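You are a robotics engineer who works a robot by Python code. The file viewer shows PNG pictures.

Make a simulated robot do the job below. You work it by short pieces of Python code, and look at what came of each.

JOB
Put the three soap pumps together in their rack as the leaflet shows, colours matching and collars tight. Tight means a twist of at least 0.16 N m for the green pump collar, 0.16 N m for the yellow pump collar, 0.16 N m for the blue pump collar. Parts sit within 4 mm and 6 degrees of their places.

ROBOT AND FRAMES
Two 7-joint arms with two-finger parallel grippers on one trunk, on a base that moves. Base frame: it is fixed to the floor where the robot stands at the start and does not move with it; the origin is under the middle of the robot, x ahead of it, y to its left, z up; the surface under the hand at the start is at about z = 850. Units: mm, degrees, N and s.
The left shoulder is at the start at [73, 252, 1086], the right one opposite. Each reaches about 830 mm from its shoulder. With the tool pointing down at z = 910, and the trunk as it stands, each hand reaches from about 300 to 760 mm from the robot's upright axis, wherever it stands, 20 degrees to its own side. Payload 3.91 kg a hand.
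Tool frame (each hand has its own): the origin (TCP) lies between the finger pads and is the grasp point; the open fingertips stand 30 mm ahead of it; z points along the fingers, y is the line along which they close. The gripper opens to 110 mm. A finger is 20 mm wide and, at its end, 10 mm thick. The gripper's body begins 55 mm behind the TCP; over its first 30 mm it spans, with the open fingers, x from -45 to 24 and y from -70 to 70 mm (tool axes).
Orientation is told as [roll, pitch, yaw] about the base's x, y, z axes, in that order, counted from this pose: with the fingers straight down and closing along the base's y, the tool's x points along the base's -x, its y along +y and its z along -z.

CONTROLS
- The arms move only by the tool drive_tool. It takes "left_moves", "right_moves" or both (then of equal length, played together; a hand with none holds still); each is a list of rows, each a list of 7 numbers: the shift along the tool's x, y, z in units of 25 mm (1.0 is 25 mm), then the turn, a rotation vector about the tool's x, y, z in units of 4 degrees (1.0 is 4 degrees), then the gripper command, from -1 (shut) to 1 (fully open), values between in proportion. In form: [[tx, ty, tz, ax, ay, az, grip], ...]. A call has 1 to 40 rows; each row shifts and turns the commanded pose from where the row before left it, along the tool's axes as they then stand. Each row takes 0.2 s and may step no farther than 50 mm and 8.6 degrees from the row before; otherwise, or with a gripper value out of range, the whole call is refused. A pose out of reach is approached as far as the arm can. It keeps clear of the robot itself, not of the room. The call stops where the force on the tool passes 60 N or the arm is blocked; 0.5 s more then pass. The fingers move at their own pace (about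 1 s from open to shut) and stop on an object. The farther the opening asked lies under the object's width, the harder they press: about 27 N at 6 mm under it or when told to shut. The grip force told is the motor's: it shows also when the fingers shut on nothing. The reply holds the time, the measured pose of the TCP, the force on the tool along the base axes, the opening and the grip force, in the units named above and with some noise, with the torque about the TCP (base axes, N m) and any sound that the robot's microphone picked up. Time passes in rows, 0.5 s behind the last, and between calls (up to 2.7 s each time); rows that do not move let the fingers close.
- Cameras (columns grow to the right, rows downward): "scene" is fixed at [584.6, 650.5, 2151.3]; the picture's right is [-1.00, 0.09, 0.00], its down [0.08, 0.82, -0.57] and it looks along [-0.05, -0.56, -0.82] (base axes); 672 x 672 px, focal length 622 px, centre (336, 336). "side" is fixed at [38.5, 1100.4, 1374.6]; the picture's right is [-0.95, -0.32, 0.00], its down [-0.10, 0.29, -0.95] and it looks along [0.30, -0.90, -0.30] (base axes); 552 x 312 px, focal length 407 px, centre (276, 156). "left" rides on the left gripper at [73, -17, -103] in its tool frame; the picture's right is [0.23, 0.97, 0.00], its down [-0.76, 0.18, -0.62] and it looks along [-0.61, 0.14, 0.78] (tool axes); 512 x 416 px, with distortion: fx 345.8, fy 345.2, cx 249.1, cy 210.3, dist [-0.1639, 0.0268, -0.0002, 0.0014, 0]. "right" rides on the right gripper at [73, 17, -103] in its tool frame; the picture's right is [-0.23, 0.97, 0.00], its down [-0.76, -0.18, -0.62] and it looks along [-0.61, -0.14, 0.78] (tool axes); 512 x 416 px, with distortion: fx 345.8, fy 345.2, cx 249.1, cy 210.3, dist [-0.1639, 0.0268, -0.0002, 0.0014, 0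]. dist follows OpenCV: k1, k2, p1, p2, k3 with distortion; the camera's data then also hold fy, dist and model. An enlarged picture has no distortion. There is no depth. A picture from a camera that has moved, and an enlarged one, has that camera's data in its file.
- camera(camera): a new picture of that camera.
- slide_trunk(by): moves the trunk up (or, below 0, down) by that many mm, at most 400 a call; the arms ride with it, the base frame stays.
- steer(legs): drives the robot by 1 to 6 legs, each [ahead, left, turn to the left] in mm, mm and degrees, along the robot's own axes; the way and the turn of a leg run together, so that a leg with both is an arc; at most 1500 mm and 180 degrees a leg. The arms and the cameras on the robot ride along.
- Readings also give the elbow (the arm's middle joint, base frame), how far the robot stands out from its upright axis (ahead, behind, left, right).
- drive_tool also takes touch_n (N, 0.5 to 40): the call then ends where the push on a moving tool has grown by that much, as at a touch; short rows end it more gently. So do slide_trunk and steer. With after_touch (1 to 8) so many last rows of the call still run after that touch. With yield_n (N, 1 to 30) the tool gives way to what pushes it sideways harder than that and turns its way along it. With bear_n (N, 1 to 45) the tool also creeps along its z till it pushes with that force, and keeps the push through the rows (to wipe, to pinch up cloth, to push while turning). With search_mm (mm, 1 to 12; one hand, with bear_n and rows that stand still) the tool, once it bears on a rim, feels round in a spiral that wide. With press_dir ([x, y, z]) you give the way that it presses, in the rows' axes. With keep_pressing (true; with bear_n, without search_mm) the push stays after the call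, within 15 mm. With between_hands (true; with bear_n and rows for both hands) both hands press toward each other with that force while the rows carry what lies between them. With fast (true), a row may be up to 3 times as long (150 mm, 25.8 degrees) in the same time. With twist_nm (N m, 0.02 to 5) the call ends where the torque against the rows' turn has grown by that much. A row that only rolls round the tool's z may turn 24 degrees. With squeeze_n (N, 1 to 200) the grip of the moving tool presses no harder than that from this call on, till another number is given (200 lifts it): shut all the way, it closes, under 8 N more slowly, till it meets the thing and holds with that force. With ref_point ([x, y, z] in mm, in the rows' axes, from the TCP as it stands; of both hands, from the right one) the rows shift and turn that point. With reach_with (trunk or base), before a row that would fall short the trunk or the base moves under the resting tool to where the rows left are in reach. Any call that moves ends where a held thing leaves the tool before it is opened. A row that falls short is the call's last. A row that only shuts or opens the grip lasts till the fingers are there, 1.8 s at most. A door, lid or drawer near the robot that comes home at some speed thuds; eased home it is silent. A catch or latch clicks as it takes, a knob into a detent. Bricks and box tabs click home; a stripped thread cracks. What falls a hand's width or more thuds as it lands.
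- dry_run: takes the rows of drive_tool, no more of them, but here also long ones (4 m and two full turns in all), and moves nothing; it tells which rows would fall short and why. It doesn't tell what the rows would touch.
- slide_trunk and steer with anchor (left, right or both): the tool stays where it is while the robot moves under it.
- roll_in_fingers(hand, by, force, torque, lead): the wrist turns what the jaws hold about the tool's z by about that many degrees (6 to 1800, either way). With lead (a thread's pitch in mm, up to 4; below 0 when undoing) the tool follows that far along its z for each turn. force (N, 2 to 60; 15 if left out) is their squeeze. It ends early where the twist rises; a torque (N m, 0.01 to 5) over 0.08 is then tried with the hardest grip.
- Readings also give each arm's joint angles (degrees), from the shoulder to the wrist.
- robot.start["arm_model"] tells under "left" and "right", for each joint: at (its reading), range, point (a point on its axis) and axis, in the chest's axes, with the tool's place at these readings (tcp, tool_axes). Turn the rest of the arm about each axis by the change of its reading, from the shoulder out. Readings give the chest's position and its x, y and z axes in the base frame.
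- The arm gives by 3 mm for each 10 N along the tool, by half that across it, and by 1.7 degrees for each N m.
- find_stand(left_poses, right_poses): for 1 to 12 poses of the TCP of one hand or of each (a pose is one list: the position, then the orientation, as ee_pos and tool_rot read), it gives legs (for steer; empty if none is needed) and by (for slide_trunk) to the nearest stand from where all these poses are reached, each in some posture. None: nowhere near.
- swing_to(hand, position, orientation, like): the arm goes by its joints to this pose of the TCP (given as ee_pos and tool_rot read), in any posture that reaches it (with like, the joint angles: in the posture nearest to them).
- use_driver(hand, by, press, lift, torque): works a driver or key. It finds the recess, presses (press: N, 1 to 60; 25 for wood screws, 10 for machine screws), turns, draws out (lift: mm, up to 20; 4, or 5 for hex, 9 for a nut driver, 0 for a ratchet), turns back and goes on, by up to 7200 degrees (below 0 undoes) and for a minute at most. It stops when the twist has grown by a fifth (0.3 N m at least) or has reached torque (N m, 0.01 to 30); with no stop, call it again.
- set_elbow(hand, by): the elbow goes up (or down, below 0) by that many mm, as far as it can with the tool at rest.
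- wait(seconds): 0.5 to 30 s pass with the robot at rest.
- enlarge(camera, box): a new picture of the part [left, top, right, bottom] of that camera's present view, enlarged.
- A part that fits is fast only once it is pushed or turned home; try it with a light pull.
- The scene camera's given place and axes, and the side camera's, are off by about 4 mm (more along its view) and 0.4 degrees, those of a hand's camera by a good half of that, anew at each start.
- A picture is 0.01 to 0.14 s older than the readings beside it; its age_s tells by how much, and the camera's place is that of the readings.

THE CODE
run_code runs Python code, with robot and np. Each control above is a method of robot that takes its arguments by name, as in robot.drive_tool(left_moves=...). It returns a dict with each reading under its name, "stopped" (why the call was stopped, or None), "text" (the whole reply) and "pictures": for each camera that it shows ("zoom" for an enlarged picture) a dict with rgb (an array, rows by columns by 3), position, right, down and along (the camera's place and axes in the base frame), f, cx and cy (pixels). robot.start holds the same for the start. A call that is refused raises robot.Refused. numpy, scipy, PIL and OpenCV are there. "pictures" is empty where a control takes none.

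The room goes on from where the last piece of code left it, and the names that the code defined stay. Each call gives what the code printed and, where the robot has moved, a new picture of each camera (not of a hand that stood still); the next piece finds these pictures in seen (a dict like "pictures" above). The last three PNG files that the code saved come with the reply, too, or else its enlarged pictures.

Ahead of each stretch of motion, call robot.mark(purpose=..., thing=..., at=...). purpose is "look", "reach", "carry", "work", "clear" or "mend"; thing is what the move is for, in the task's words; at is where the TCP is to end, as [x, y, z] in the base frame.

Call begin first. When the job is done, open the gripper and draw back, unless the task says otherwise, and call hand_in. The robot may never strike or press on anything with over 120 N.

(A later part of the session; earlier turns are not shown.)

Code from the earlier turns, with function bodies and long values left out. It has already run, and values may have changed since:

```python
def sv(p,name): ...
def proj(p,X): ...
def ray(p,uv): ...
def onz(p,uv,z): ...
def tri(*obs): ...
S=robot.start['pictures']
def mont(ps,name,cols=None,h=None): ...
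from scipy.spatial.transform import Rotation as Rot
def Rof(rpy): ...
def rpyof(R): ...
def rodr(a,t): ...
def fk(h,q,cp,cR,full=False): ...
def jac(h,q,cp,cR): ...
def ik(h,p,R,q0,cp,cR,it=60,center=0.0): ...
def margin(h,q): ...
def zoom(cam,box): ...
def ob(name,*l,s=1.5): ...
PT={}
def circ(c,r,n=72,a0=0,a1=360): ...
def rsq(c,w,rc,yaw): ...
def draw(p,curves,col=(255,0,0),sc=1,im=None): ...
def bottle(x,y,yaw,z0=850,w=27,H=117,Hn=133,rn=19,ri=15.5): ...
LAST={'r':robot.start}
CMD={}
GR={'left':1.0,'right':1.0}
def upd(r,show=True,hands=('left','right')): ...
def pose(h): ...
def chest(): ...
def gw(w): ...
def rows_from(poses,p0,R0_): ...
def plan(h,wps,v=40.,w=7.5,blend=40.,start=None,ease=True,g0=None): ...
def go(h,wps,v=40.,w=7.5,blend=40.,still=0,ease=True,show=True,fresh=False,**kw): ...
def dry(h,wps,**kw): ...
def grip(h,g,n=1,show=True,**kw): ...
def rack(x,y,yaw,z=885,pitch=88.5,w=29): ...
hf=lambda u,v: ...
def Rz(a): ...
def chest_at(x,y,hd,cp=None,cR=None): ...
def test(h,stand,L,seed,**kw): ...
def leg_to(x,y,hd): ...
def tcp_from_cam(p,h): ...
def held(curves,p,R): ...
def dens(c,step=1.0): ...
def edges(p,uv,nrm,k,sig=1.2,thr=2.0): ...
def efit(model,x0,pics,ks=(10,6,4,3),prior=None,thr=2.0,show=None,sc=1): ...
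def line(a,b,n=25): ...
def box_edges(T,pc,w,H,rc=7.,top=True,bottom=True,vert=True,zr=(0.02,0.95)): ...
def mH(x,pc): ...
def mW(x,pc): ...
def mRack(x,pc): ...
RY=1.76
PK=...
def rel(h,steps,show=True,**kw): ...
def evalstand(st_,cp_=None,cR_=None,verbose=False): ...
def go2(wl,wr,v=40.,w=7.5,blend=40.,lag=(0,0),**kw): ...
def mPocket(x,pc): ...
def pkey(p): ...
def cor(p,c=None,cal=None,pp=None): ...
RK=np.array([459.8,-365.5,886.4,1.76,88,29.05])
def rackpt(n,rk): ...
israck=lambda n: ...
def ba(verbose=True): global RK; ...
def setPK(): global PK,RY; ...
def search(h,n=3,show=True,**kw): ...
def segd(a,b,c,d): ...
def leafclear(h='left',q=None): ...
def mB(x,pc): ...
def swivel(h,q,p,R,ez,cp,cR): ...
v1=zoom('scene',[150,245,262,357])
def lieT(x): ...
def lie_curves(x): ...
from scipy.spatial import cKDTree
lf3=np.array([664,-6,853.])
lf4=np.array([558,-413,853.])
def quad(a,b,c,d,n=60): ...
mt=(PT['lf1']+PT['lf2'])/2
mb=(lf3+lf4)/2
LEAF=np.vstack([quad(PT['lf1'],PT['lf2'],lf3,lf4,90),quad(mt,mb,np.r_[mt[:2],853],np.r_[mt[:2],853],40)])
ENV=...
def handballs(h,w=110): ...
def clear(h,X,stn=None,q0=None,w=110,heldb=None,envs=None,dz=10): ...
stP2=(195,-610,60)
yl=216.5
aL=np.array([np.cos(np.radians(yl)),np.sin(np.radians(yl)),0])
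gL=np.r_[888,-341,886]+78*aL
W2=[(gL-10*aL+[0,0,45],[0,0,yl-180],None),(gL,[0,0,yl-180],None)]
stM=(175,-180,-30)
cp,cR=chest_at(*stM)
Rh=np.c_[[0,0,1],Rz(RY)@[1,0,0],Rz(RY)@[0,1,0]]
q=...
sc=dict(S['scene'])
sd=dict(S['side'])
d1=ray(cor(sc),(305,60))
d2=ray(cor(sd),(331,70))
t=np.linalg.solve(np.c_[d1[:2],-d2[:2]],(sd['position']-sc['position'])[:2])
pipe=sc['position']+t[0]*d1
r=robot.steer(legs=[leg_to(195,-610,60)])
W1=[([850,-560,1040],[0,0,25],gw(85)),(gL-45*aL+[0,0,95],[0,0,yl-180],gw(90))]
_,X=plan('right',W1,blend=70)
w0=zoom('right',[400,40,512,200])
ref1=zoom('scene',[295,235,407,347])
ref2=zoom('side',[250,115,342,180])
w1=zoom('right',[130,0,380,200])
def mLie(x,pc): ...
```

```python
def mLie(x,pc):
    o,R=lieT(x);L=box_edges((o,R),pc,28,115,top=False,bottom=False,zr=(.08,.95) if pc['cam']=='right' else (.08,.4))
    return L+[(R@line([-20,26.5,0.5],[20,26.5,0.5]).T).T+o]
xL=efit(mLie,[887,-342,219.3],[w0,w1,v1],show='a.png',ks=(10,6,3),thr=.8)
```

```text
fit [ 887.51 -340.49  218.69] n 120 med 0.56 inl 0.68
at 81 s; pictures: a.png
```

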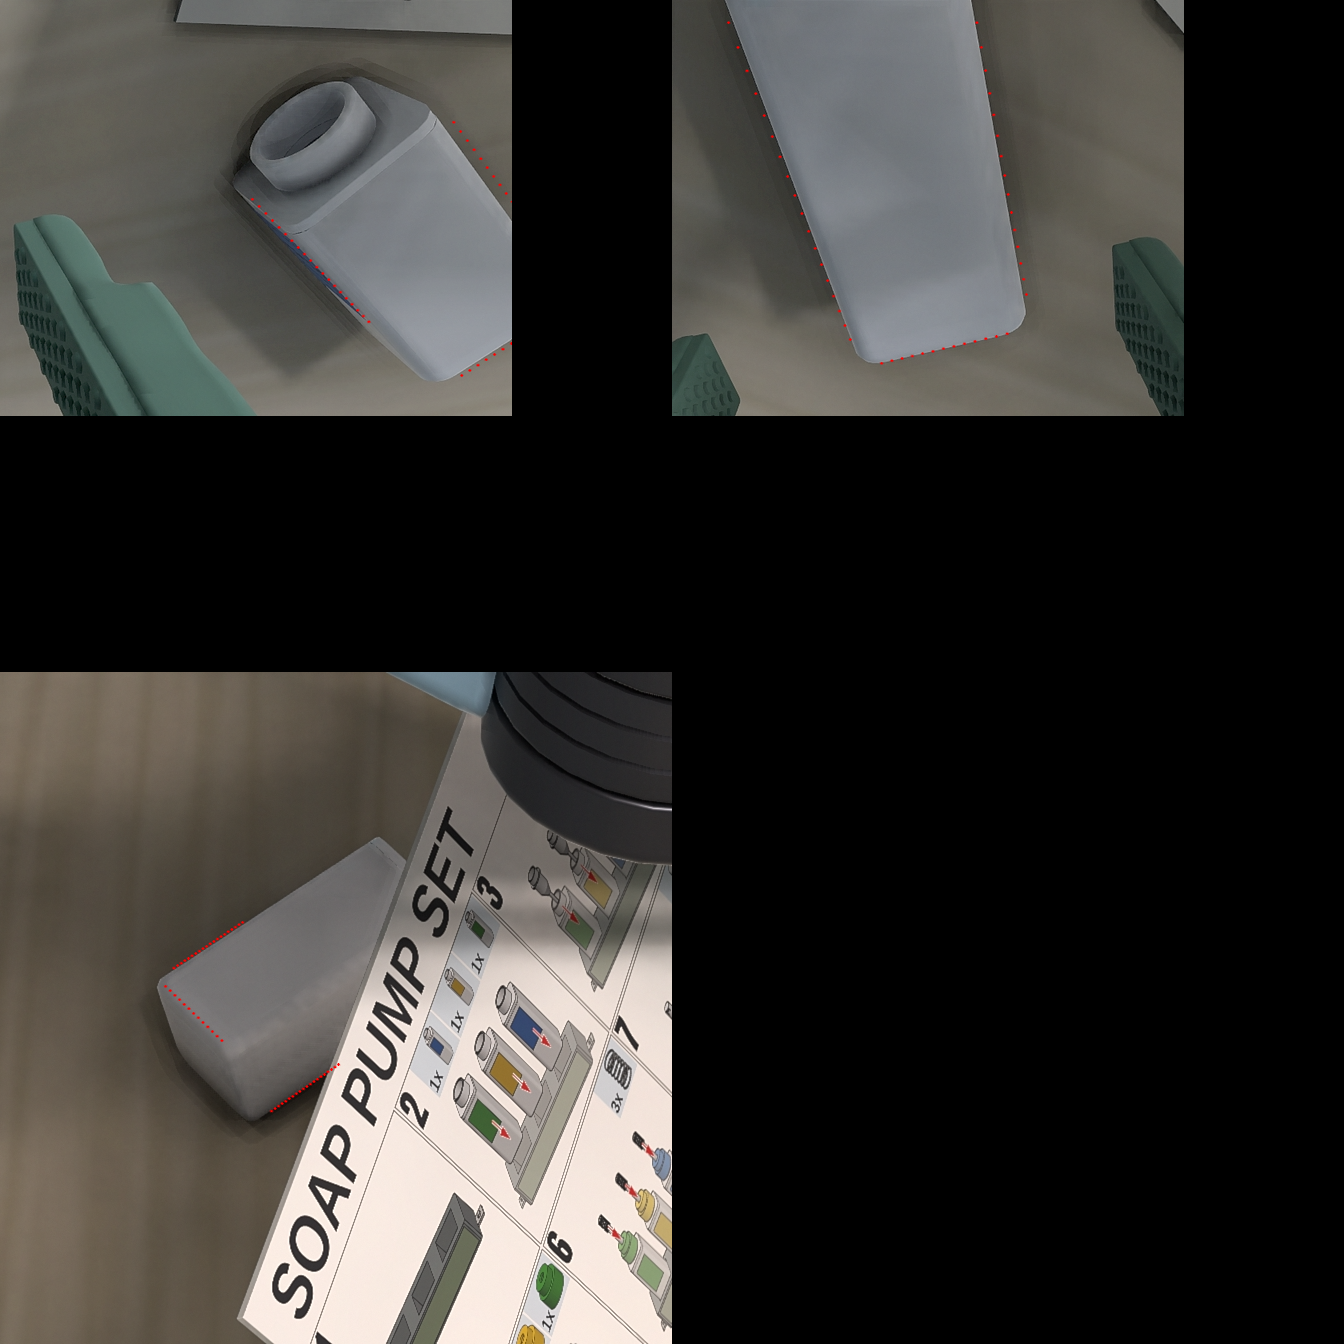

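```python
def mLie2(x,pc):
    o,R=lieT(x);o=o+[0,0,x[3]];L=box_edges((o,R),pc,28,115,top=False,bottom=False,zr=(.08,.95))
    return L+[(R@line([-20,26.5,0.5],[20,26.5,0.5]).T).T+o]
xL=efit(mLie2,[889,-340,219,-4],[w0,w1],show='a.png',ks=(10,6,3),thr=.8)
print(tcp_from_cam(w1,'right')[0],LAST['r']['chest position'],LAST['r']['chest axes'],LAST['r']['trunk travel left (down, up)'])
cp,cR=chest();print(fk('right',LAST['r']['right_joint angles'],cp,cR)[0])
```

```text
fit [ 890.06 -339.72  218.13   -4.11] n 108 med 0.11 inl 0.93
[ 862.  -362.6  980. ] [198.8, -605.0, 1240.3] [[0.5018, 0.834, -0.2295], [-0.8569, 0.5156, 0.0], [0.1184, 0.1967, 0.9733]] [-488.0, 26.0]
[ 863.4 -362.8  980.8]
at 81 s; pictures: a.png
```

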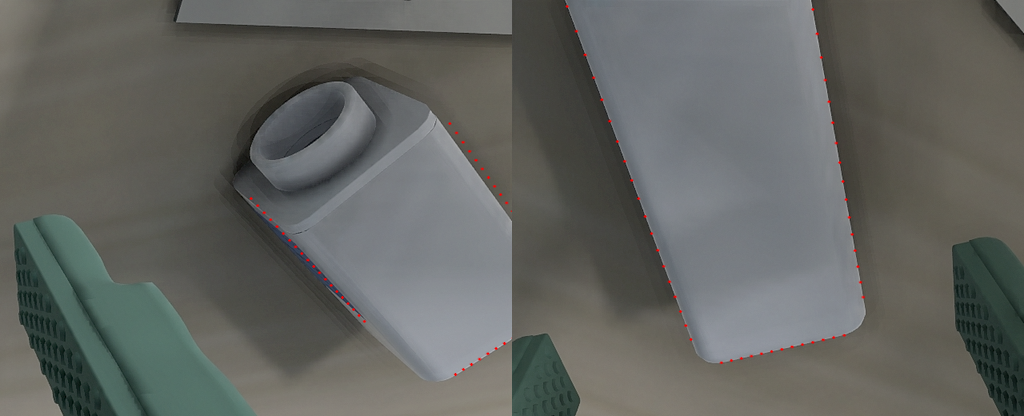

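```python
yl=218.1;aL=np.array([np.cos(np.radians(yl)),np.sin(np.radians(yl)),0]);gL=np.r_[890,-339.7,886]+78*aL
go('right',[(gL-8*aL+[0,0,45],[0,0,yl-180],gw(80)),(gL+[0,0,12],[0,0,yl-180],gw(75))],v=22)
print(leafclear('right'))
go('right',[(gL,[0,0,yl-180],gw(70))],v=5,ease=False,touch_n=6)
grip('right',-1);print(leafclear('right'))
w2=zoom('right',[60,0,440,300]);w3=zoom('scene',[130,180,290,340]);mont([w2,w3],'a.png')
```

```text
t 82.8 stopped None
 right p[827.4, -390.1, 898.4] rot[-0.1, 0.0, 38.2] F[-0.3, 0.2, 0.0] T[0.04, 0.03, 0.0] w75.7 g0.2 q[98, 54, -108, 76, -88, 68, -137]
  off [-1.2 -2.3  0.4] rows 6
   ["right joints allow a turn about the tool's z of: [310.0, -30.0]"]
{'elbow': array([ 753., -665., 1205.]), 'upper': (235, np.float64(0.97)), 'fore': (103, np.float64(0.82))}
t 84.1 stopped None
 right p[829.2, -388.9, 886.6] rot[-0.1, 0.0, 38.2] F[0.1, -0.1, 0.6] T[-0.01, -0.04, 0.01] w69.6 g0.0 q[96, 54, -108, 75, -88, 66, -138]
  off [ 0.6 -1.1  0.6] rows 3
   ["right joints allow a turn about the tool's z of: [310.0, -30.0]"]
t 85.0 stopped None
 right p[829.2, -388.8, 886.6] rot[-0.1, 0.0, 38.2] F[-0.3, 0.1, 0.4] T[-0.02, -0.02, -0.01] w55.3 g26.7 q[96, 54, -108, 75, -88, 66, -138]
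{'elbow': array([ 752., -662., 1199.]), 'upper': (230, np.float64(1.0)), 'fore': (104, np.float64(0.69))}
at 85 s; pictures: scene, right, side, a.png
```

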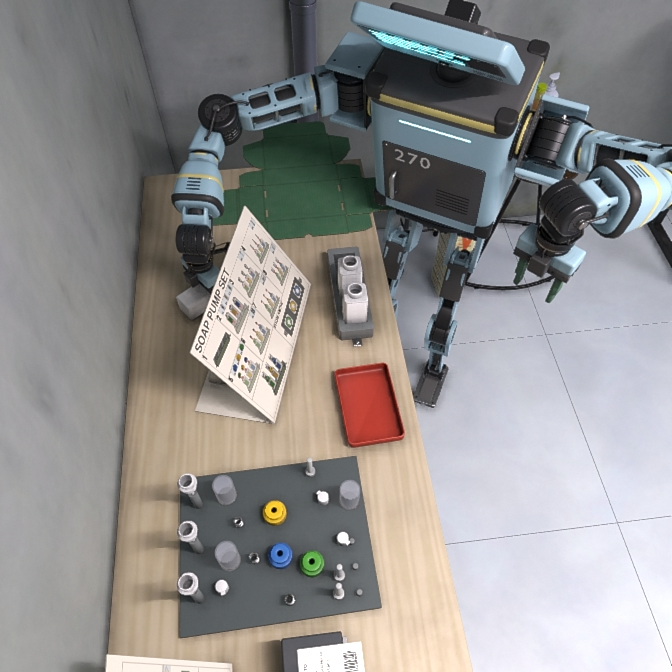

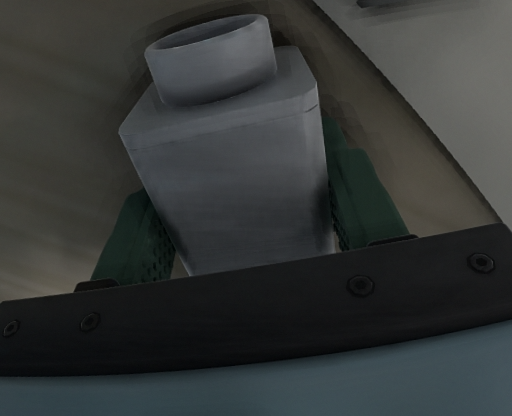

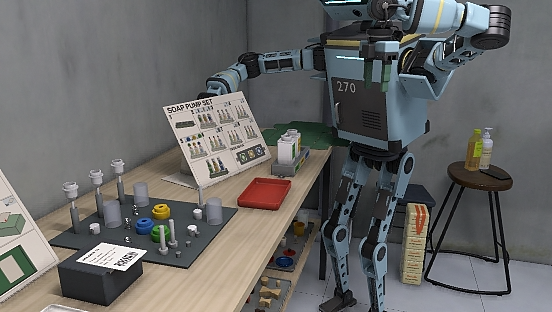

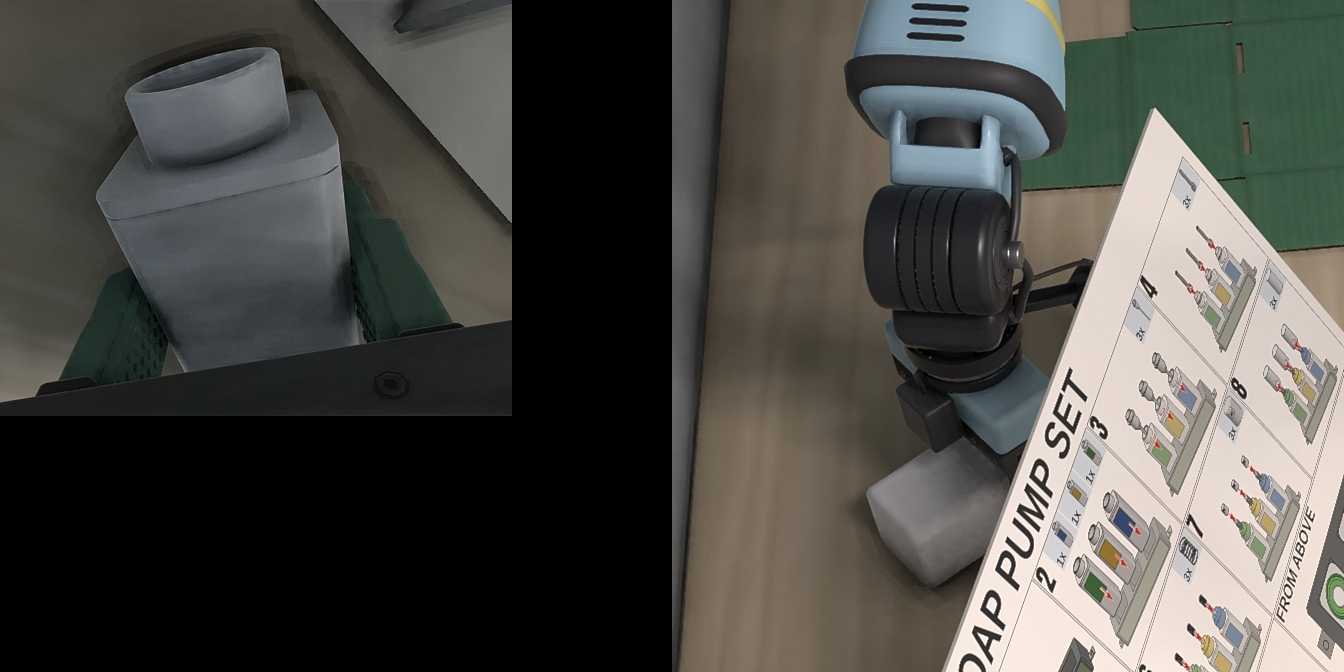

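```python
for s_ in [(170,-180,-30),(150,-170,-30),(175,-200,-30),(160,-190,-35),(180,-200,-25),(140,-150,-35)]:
    print(s_,[(round(m),n) for m,n in evalstand(s_)])
hb=np.array([(x,0,7,38) for x in (-60,-30,0,25)])
W=[([850,-390,935],[0,0,38],None),([860,-560,1000],[0,0,30],None),([760,-660,1040],[0,0,15],None)]
_,X=plan('right',W,v=30,blend=[40,60]);clear('right',X,w=56,heldb=hb);r=dry('right',W,v=30,blend=[40,60])
```

```text
(170, -180, -30) [(7, 'cap1'), (17, 'body3h'), (17, 'G')]
(150, -170, -30) [(9, 'cap1'), (17, 'body3h'), (19, 'head1')]
(175, -200, -30) [(9, 'cap1'), (13, 'G'), (15, 'Gh')]
(160, -190, -35) [(9, 'cap1'), (12, 'G'), (15, 'Gh')]
(180, -200, -25) [(9, 'cap1'), (16, 'G'), (18, 'B')]
(140, -150, -35) [(7, 'cap1'), (17, 'body3h'), (18, 'head1')]
  clear {('hand', 'leaf'): (48, 0), ('hand', 'table'): (2, 0), ('fore', 'leaf'): (45, 0)} margin (17, 13) q [  99  109  -88  127  -90   88 -118]
14 every row is in reach
at 85 s; pictures: scene, side
```

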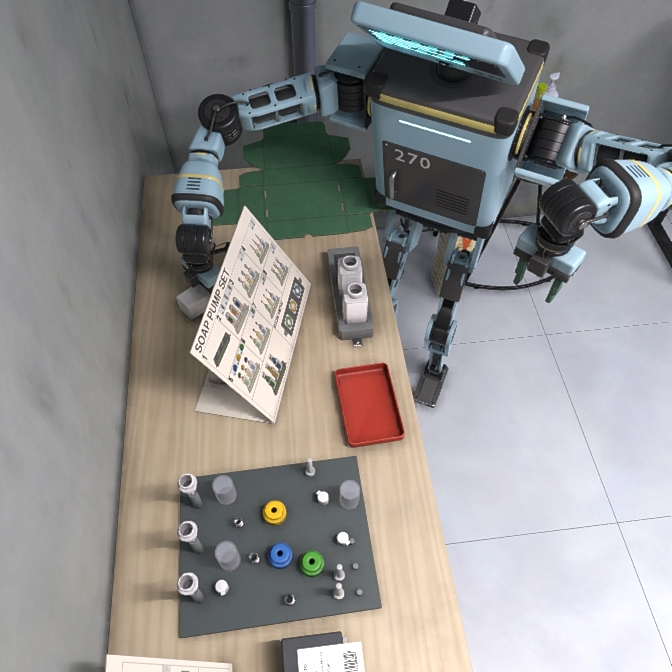

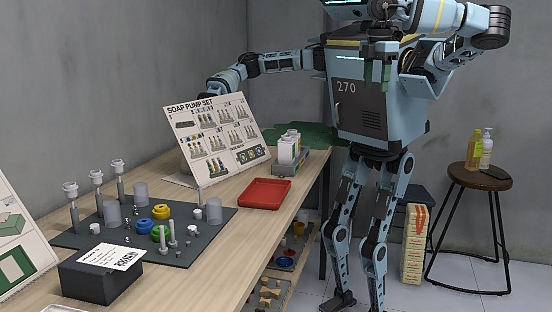

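```python
robot.mark(purpose='mend',thing='blue bottle',at=[462,-459,940])
W=[([850,-390,935],[0,0,38],None),([850,-520,1000],[0,0,32],None),([820,-610,1040],[0,0,25],None)]
r=go('right',W,v=28,blend=[40,60])
if r['stopped'] is None:
    r=robot.steer(legs=[leg_to(160,-175,-30)]);upd(r);print(r['robot x, y, heading'],r['right_elbow'],r['chest position']);CMD.clear()
```

```text
t 88.1 stopped None
 right p[819.5, -611.3, 1039.0] rot[-0.1, -0.1, 25.1] F[-0.3, 0.3, 0.1] T[0.0, 0.0, 0.0] w55.3 g27.0 q[114, 98, -98, 112, -91, 91, -131]
  off [-0.5 -1.3 -1. ] rows 13
   ["right joints allow a turn about the tool's z of: [300.0, -40.0]"]
t 93.0 stopped None
 left p[701.3, -116.7, 1230.3] rot[0.0, 0.1, -44.8] F[-0.3, -0.9, 0.7] T[0.01, -0.04, -0.01] w59.7 g0.0 q[147, 56, -113, 102, 115, -99, 29]
 right p[167.7, -805.7, 1039.2] rot[0.1, -0.2, -64.5] F[-0.1, 0.0, -0.6] T[-0.01, 0.01, 0.05] w55.3 g26.8 q[114, 98, -99, 112, -91, 91, -131]
[165.2, -182.3, -30.8] [-118.3, -695.3, 1227.2] [172.6, -186.9, 1236.0]
at 93 s; pictures: scene, right, left, side
```

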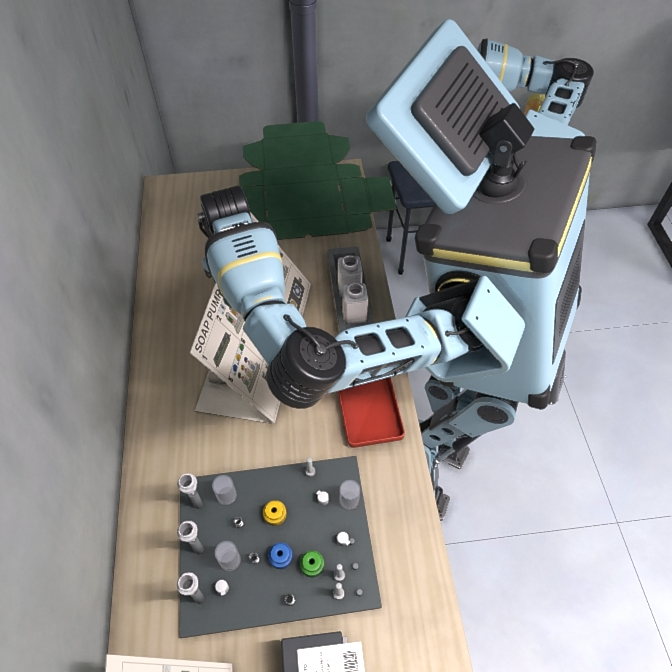

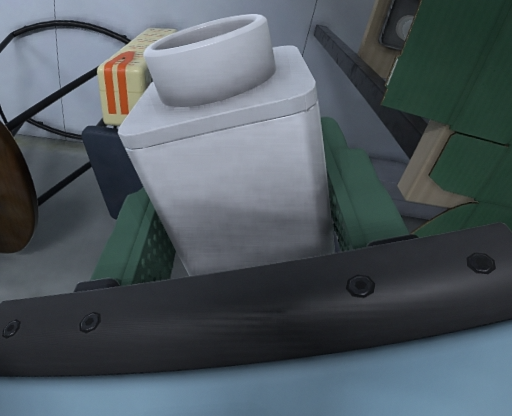

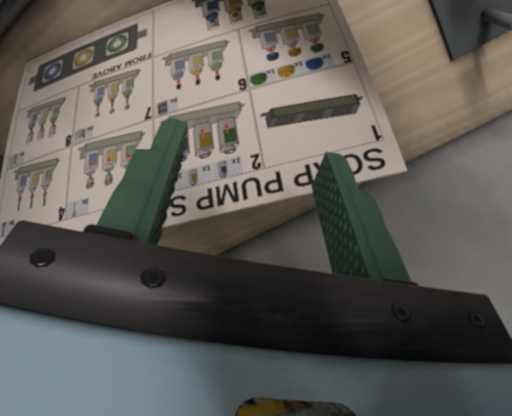

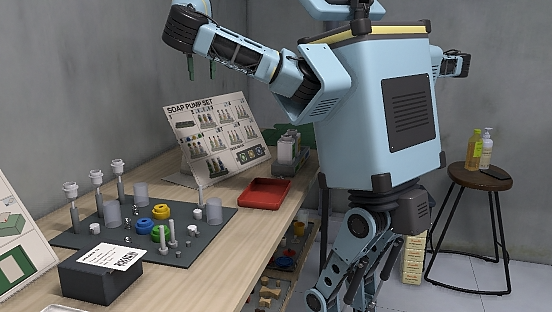

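```python
yh=RY-90;tz=Rz(RY)@np.array([0,1,0.]);pB=np.r_[PK['B'],0]-9*tz;print(pB)
W=[([390,-600,1060],[0,70,-83],None),(pB+[0,0,1040],[0,90,yh],None),(pB+[0,0,992],[0,90,yh],None)]
_,X=plan('right',W,v=35,blend=[80,35]);clear('right',X,w=56,heldb=hb,dz=-10);r=dry('right',W,v=35,blend=[80,35])
def go(h,wps,v=40.,w=7.5,blend=40.,still=0,ease=True,show=True,fresh=False,creep=None,**kw):
    if fresh: CMD.pop(h,None)
    rows,X=plan(h,wps,v,w,blend,ease=ease)
    if creep is not None:   # a slow last stretch, in the same call
        r2,X2=plan(h,[(X[-1,:3]+creep,X[-1,3:6],X[-1,6])],v=5.,start=(X[-1,:3],X[-1,3:6]),ease=False,g0=X[-1,6]);rows+=r2;X=np.vstack([X,X2])
    rows+=[[0,0,0,0,0,0,rows[-1][6]]]*still
    assert len(rows)<=40,len(rows)
    r=robot.drive_tool(**{h+'_moves':rows},**kw);upd(r,show,(h,))
    GR[h]=rows[-1][6]
    if r['stopped'] is None and not any(k in kw for k in('bear_n','yield_n')):
        CMD[h]=(X[-1,:3].copy(),X[-1,3:6].copy())
        if show:print('  off',np.array(r[h+'_ee_pos'])-X[-1,:3],'rows',len(rows),'elbow',r[h+'_elbow'])
    else: CMD.pop(h,None)
    ex=[l for l in r['text'].split('\n') if not any(l.startswith(k) for k in('time','left_','right_','trunk','robot x','stands','chest','stopped in')) and 'joints allow' not in l]
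    if ex and show:print('  ',ex)
    return r
if 'every row' in r['text']:
    go('right',W,v=35,blend=[80,35],creep=np.array([0,0,-14]))
    n1=zoom('right',[60,0,440,300]);n2=zoom('side',[250,105,342,180]);n3=zoom('scene',[295,200,407,312]);mont([n1,n2],'a.png');mont([n3],'b.png')
```

```text
[ 462.8 -461.3    0. ]
  clear {('hand', 'table'): (42, 16)} margin (12, 5) q [  77   38  -89   80  -15   78 -109]
17 every row is in reach
t 97.3 stopped None
 right p[463.9, -460.8, 976.8] rot[-142.4, 89.6, 129.6] F[-0.1, -0.2, -0.3] T[-0.03, -0.04, 0.04] w55.3 g27.1 q[79, 37, -95, 77, -11, 78, -114]
  off [ 1.1  0.5 -1.2] rows 20 elbow [194.3, -692.8, 1107.4]
at 97 s; pictures: scene, right, side, a.png, b.png
```

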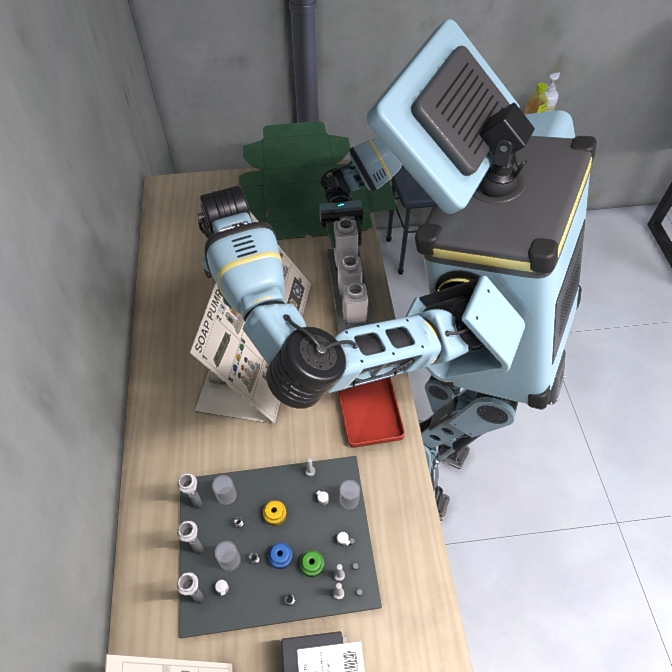

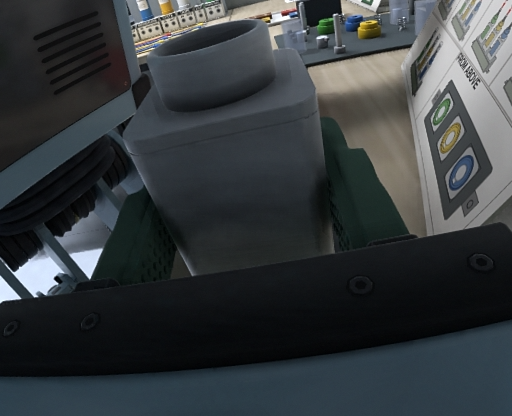

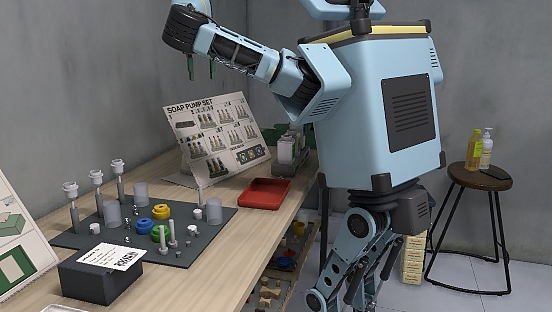

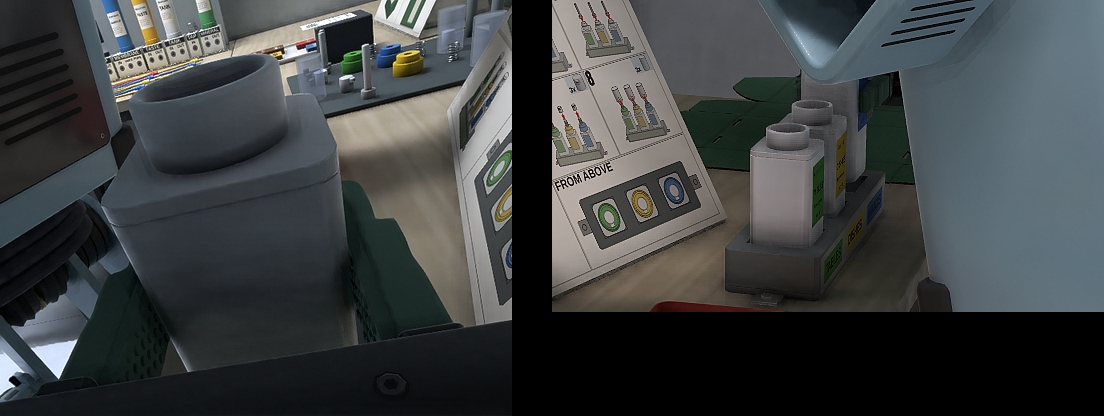

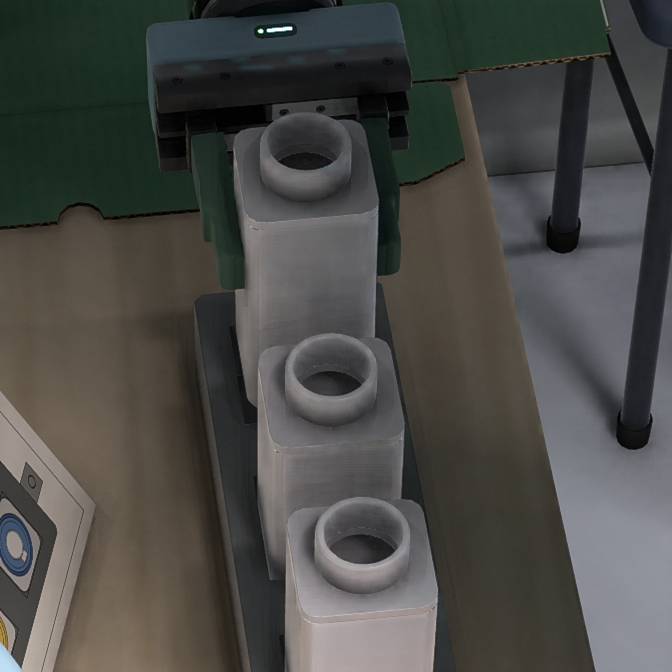

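```python
n2b=zoom('side',[270,120,330,175])
def Tof(x): return np.array(x[:3]),Rot.from_euler('xyz',[x[4],x[5],x[3]],degrees=True).as_matrix()
def mV(x,pc):
    o,R=Tof(x);W_=lambda l:(R@l.T).T+o
    if pc['cam']=='scene':
        e=box_edges((o,R),pc,28.,115.,top=False,bottom=False,zr=(.03,.4))
        return [e[0],W_(line([-20,28,115],[20,28,115])),W_(line([28,-18,115],[28,18,115])),W_(line([-28,-18,115],[-28,18,115])),W_(line([28,-18,0],[28,18,0])),W_(circ([0,0,130],19,40,-160,-20))]+box_edges((o,R),pc,28.,115.,top=False,bottom=False,zr=(.55,.7))[1:]
    if pc['cam']=='side':
        e=box_edges((o,R),pc,28.,115.,top=False,bottom=False,zr=(.05,.45));return [e[1],W_(line([-28,-18,0],[-28,18,0]))]
    return box_edges((o,R),pc,28.,115.,top=False,bottom=False,zr=(.55,.95))+[W_(line([-20,-28,115],[20,-28,115])),W_(line([28,-18,115],[28,18,115])),W_(line([-28,-18,115],[-28,0,115]))]
xW=efit(mV,[463.5,-452,898,1.7,0,0],[n3,n2b,n1],show='a.png',prior=[5,5,5,.5,1,.3],ks=(10,6,4,3),thr=.8)
print(PK['B'])
def mN(x,pc):
    o=np.array(x[:3]);R=Rz(x[3]);W_=lambda l:(R@l.T).T+o
    return [W_(line([-20,28,115],[20,28,115])),W_(line([28,-18,115],[28,18,115])),W_(line([-28,-18,115],[-28,18,115])),W_(circ([0,0,130],19,40,-160,-20))]
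for k in 'GY': efit(mN,[*PK[k],858,RY],[ref1,ref2],ks=(5,3),thr=.8);print(PK[k])
```

```text
fit [ 462.34 -446.28  900.54    1.75    2.14    0.18] n 323 med 0.40 inl 0.93
[ 462.5 -452.3]
fit [ 456.82 -276.43  858.18    1.58] n 184 med 0.17 inl 0.93
[ 457.2 -276.5]
fit [ 460.18 -364.85  857.98    2.07] n 181 med 0.18 inl 0.93
[ 459.9 -364.4]
at 97 s; pictures: a.png
```

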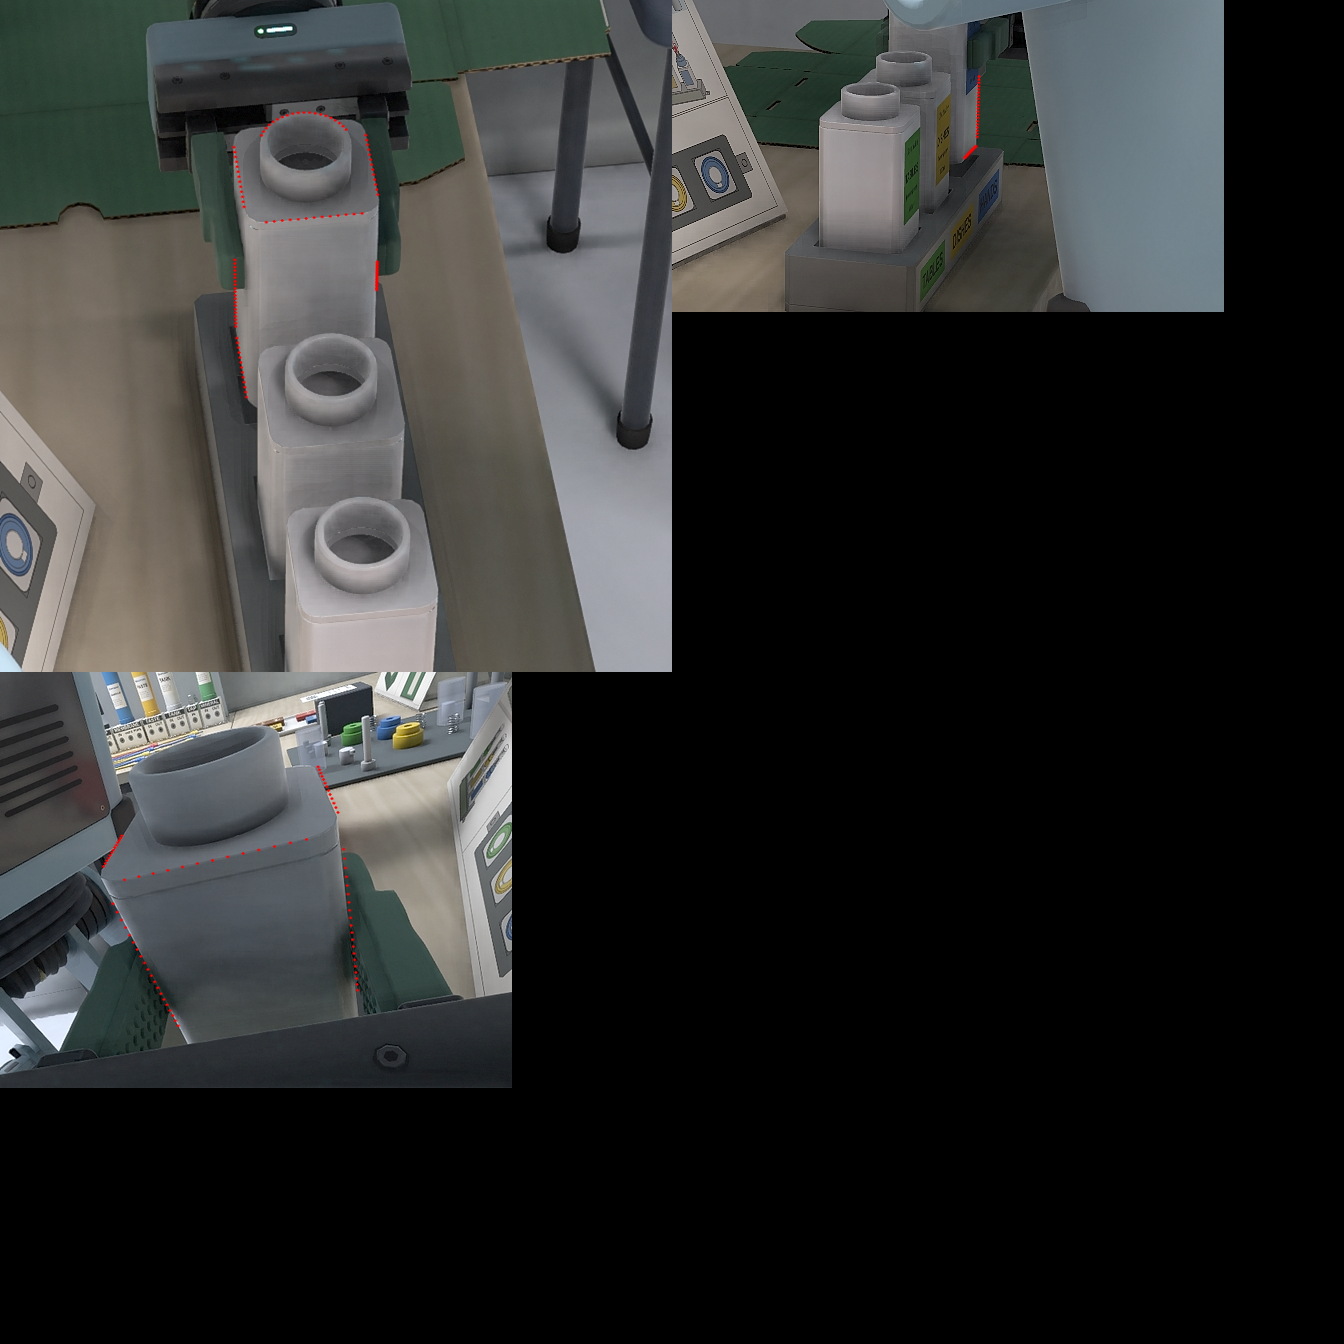

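```python
def mT(p):
    pt,Rt=tcp_from_cam(p,'right')
    def m(x,pc):
        R=Rt@Rot.from_euler('y',x[3],degrees=True).as_matrix()@np.c_[[0,1,0],[0,0,1],[1,0,0]];o=pt+Rt@np.array(x[:3])-R[:,2]*78;W_=lambda l:(R@l.T).T+o
        return box_edges((o,R),pc,28.,115.,rc=8,top=False,bottom=False,zr=(.5,.95))+[W_(line([-19,-28,115],[19,-28,115],40)),W_(line([-19,-28,111.2],[19,-28,111.2],40)),W_(line([28,-18,115],[28,18,115])),W_(line([-28,-18,115],[-28,-3,115])),W_(circ([0,0,x[4]],19,50,40,140)),W_(circ([0,0,115],19,50,-150,-30))]
    return m
a=efit(mT(w2),[0,0,9,0,130],[w2],show='a.png',ks=(16,10,6,4,3),thr=.6,sc=2)
b=efit(mT(n1),a+[-1,0,0,0,0],[n1],show='b.png',ks=(10,6,4,3),thr=.6,sc=2)
pt,Rt=tcp_from_cam(n1,'right');print(pt,np.array2string(Rt,precision=4));print(np.array2string(pose('right')[1],precision=4))
```

```text
fit [  1.37   0.63  10.6    0.88 130.46] n 208 med 0.30 inl 0.96
fit [ -0.42   0.44  12.04   1.45 130.39] n 241 med 0.35 inl 0.95
[ 462.1 -461.   978.4] [[ 0.0032  0.9994 -0.0346]
 [-0.0038  0.0347  0.9994]
 [ 1.     -0.0031  0.0039]]
[[ 0.0045  0.9994 -0.0349]
 [-0.0054  0.0349  0.9994]
 [ 1.     -0.0043  0.0055]]
at 97 s; pictures: a.png, b.png
```

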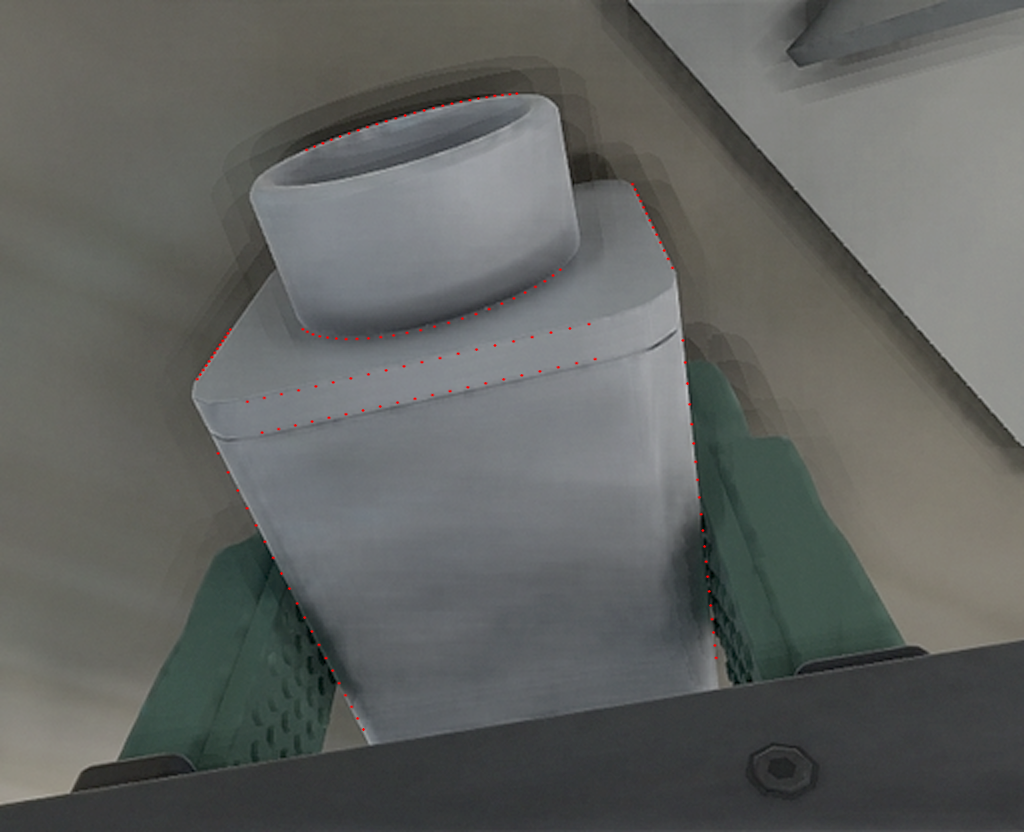

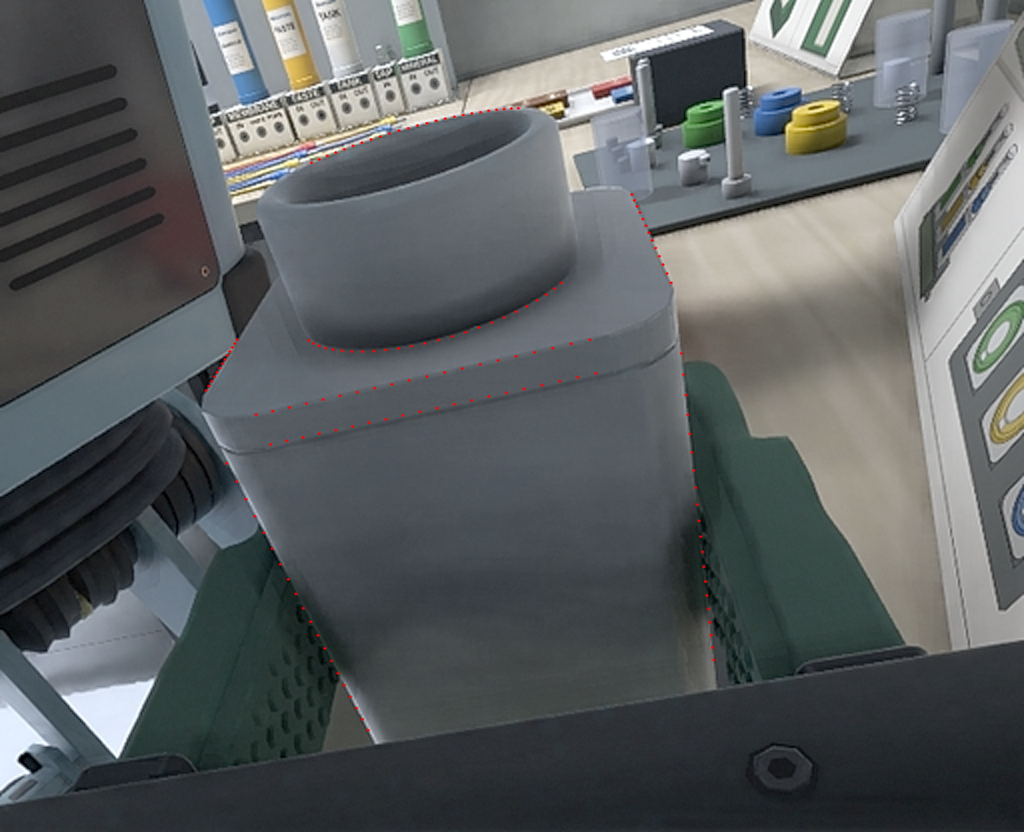

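```python
n5=zoom('scene',[320,235,372,287])
xW=efit(mV,[462.3,-450,899.3,1.9,.85,.18],[n3,n2b],prior=[5,5,5,.1,.02,.05],ks=(6,4,3),thr=.8)
o,R=Tof(xW);cv=[(R@c.T).T+o for c in bottle(0,0,0,z0=0,w=28,H=115,Hn=131)]
im=draw(n5,cv[:1]);im=draw(n5,rack(*RK[:2],RY,z=RK[2],pitch=88,w=28.8),col=(0,255,0),im=im)
im2=draw(n2b,cv[:1]);
br=lambda i:(255*(i/255.)**.6).astype(np.uint8)
mont([br(im),br(n5['rgb'])],'a.png');mont([br(im2)],'b.png')
```

```text
fit [ 462.27 -449.79  899.96    1.85    0.85    0.18] n 211 med 0.28 inl 0.88
at 97 s; pictures: a.png, b.png
```

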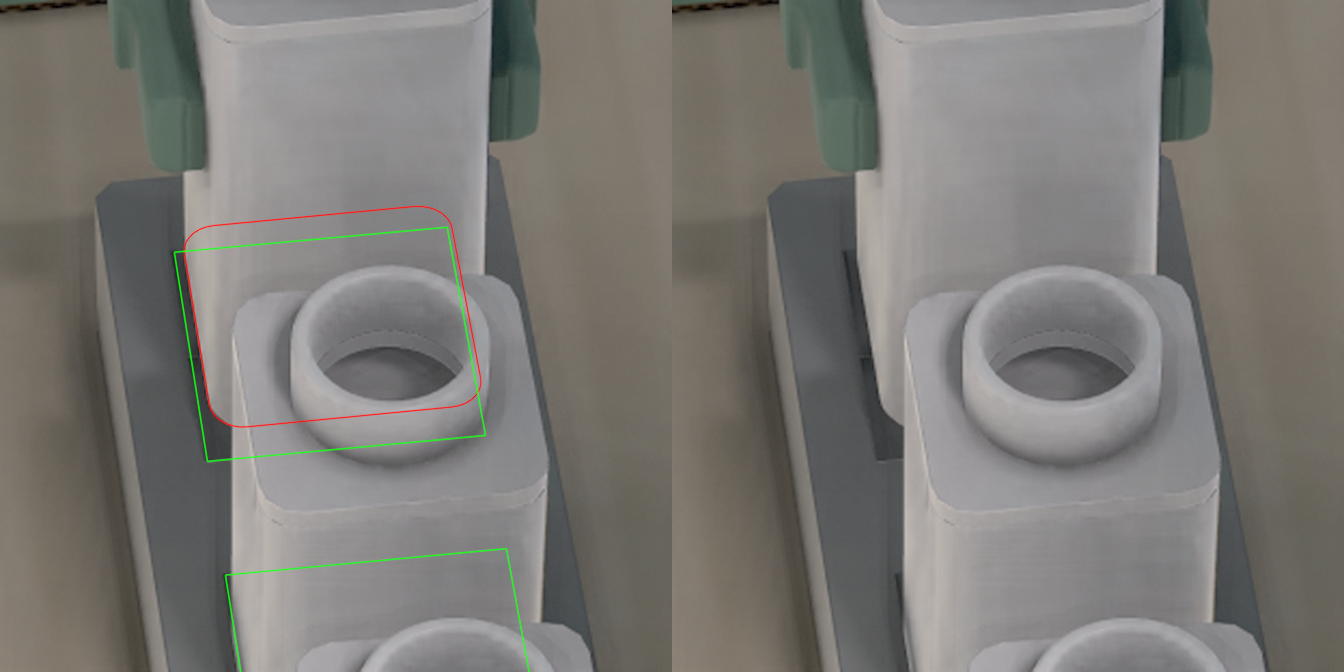

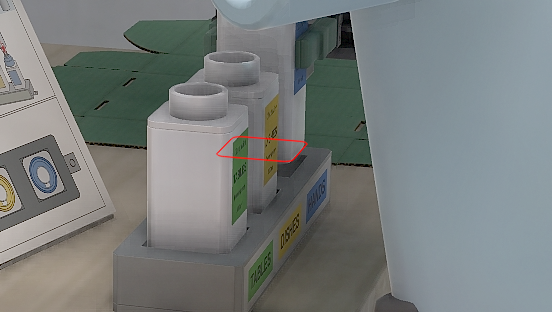

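```python
def rel(h,steps,show=True,rv=(0,0,0),**kw):
    """steps: cumulative (dx,dy,dz,frac of the turn rv [,grip]) in the base frame from the present pose"""
    R=pose(h)[1];P=[]
    for s in steps:
        P.append((np.array(s[:3],float),Rot.from_rotvec(np.radians(rv)*s[3]).as_matrix()@R,s[4] if len(s)>4 else GR[h]))
    rows=rows_from(P,np.zeros(3),R)
    r=robot.drive_tool(**{h+'_moves':rows},**kw);GR[h]=rows[-1][6];upd(r,show,(h,));CMD.pop(h,None)
    ex=[l for l in r['text'].split('\n') if not any(l.startswith(k) for k in('time','left_','right_','trunk','robot x','stands','chest','stopped in')) and 'joints allow' not in l]
    if ex and show:print('  ',ex)
    return r
d=(0.2,-1.4)
r=rel('right',[(d[0]*.7,d[1]*.7,-1.5,.7),(*d,-3,1),(*d,-5,1)]+[(*d,-z,1) for z in np.arange(8,50,3.5)],rv=(-.85,0,0),touch_n=7)
n2=zoom('side',[270,120,330,175]);n3=zoom('scene',[295,215,407,327]);mont([br(n3['rgb']),br(n2['rgb'])],'a.png')
```

```text
t 101.0 stopped stopped in row 15 (right hand): the force on the tool changed by as much as was asked; the commanded pose now lies on the row's line, as far along as the tool got
 right p[463.3, -464.5, 936.8] rot[-11.6, 89.4, -99.5] F[-1.9, 0.1, 0.8] T[-0.11, -0.08, 0.0] w55.3 g26.9 q[76, 34, -97, 70, -12, 81, -118]
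at 101 s; pictures: scene, right, side, a.png
```

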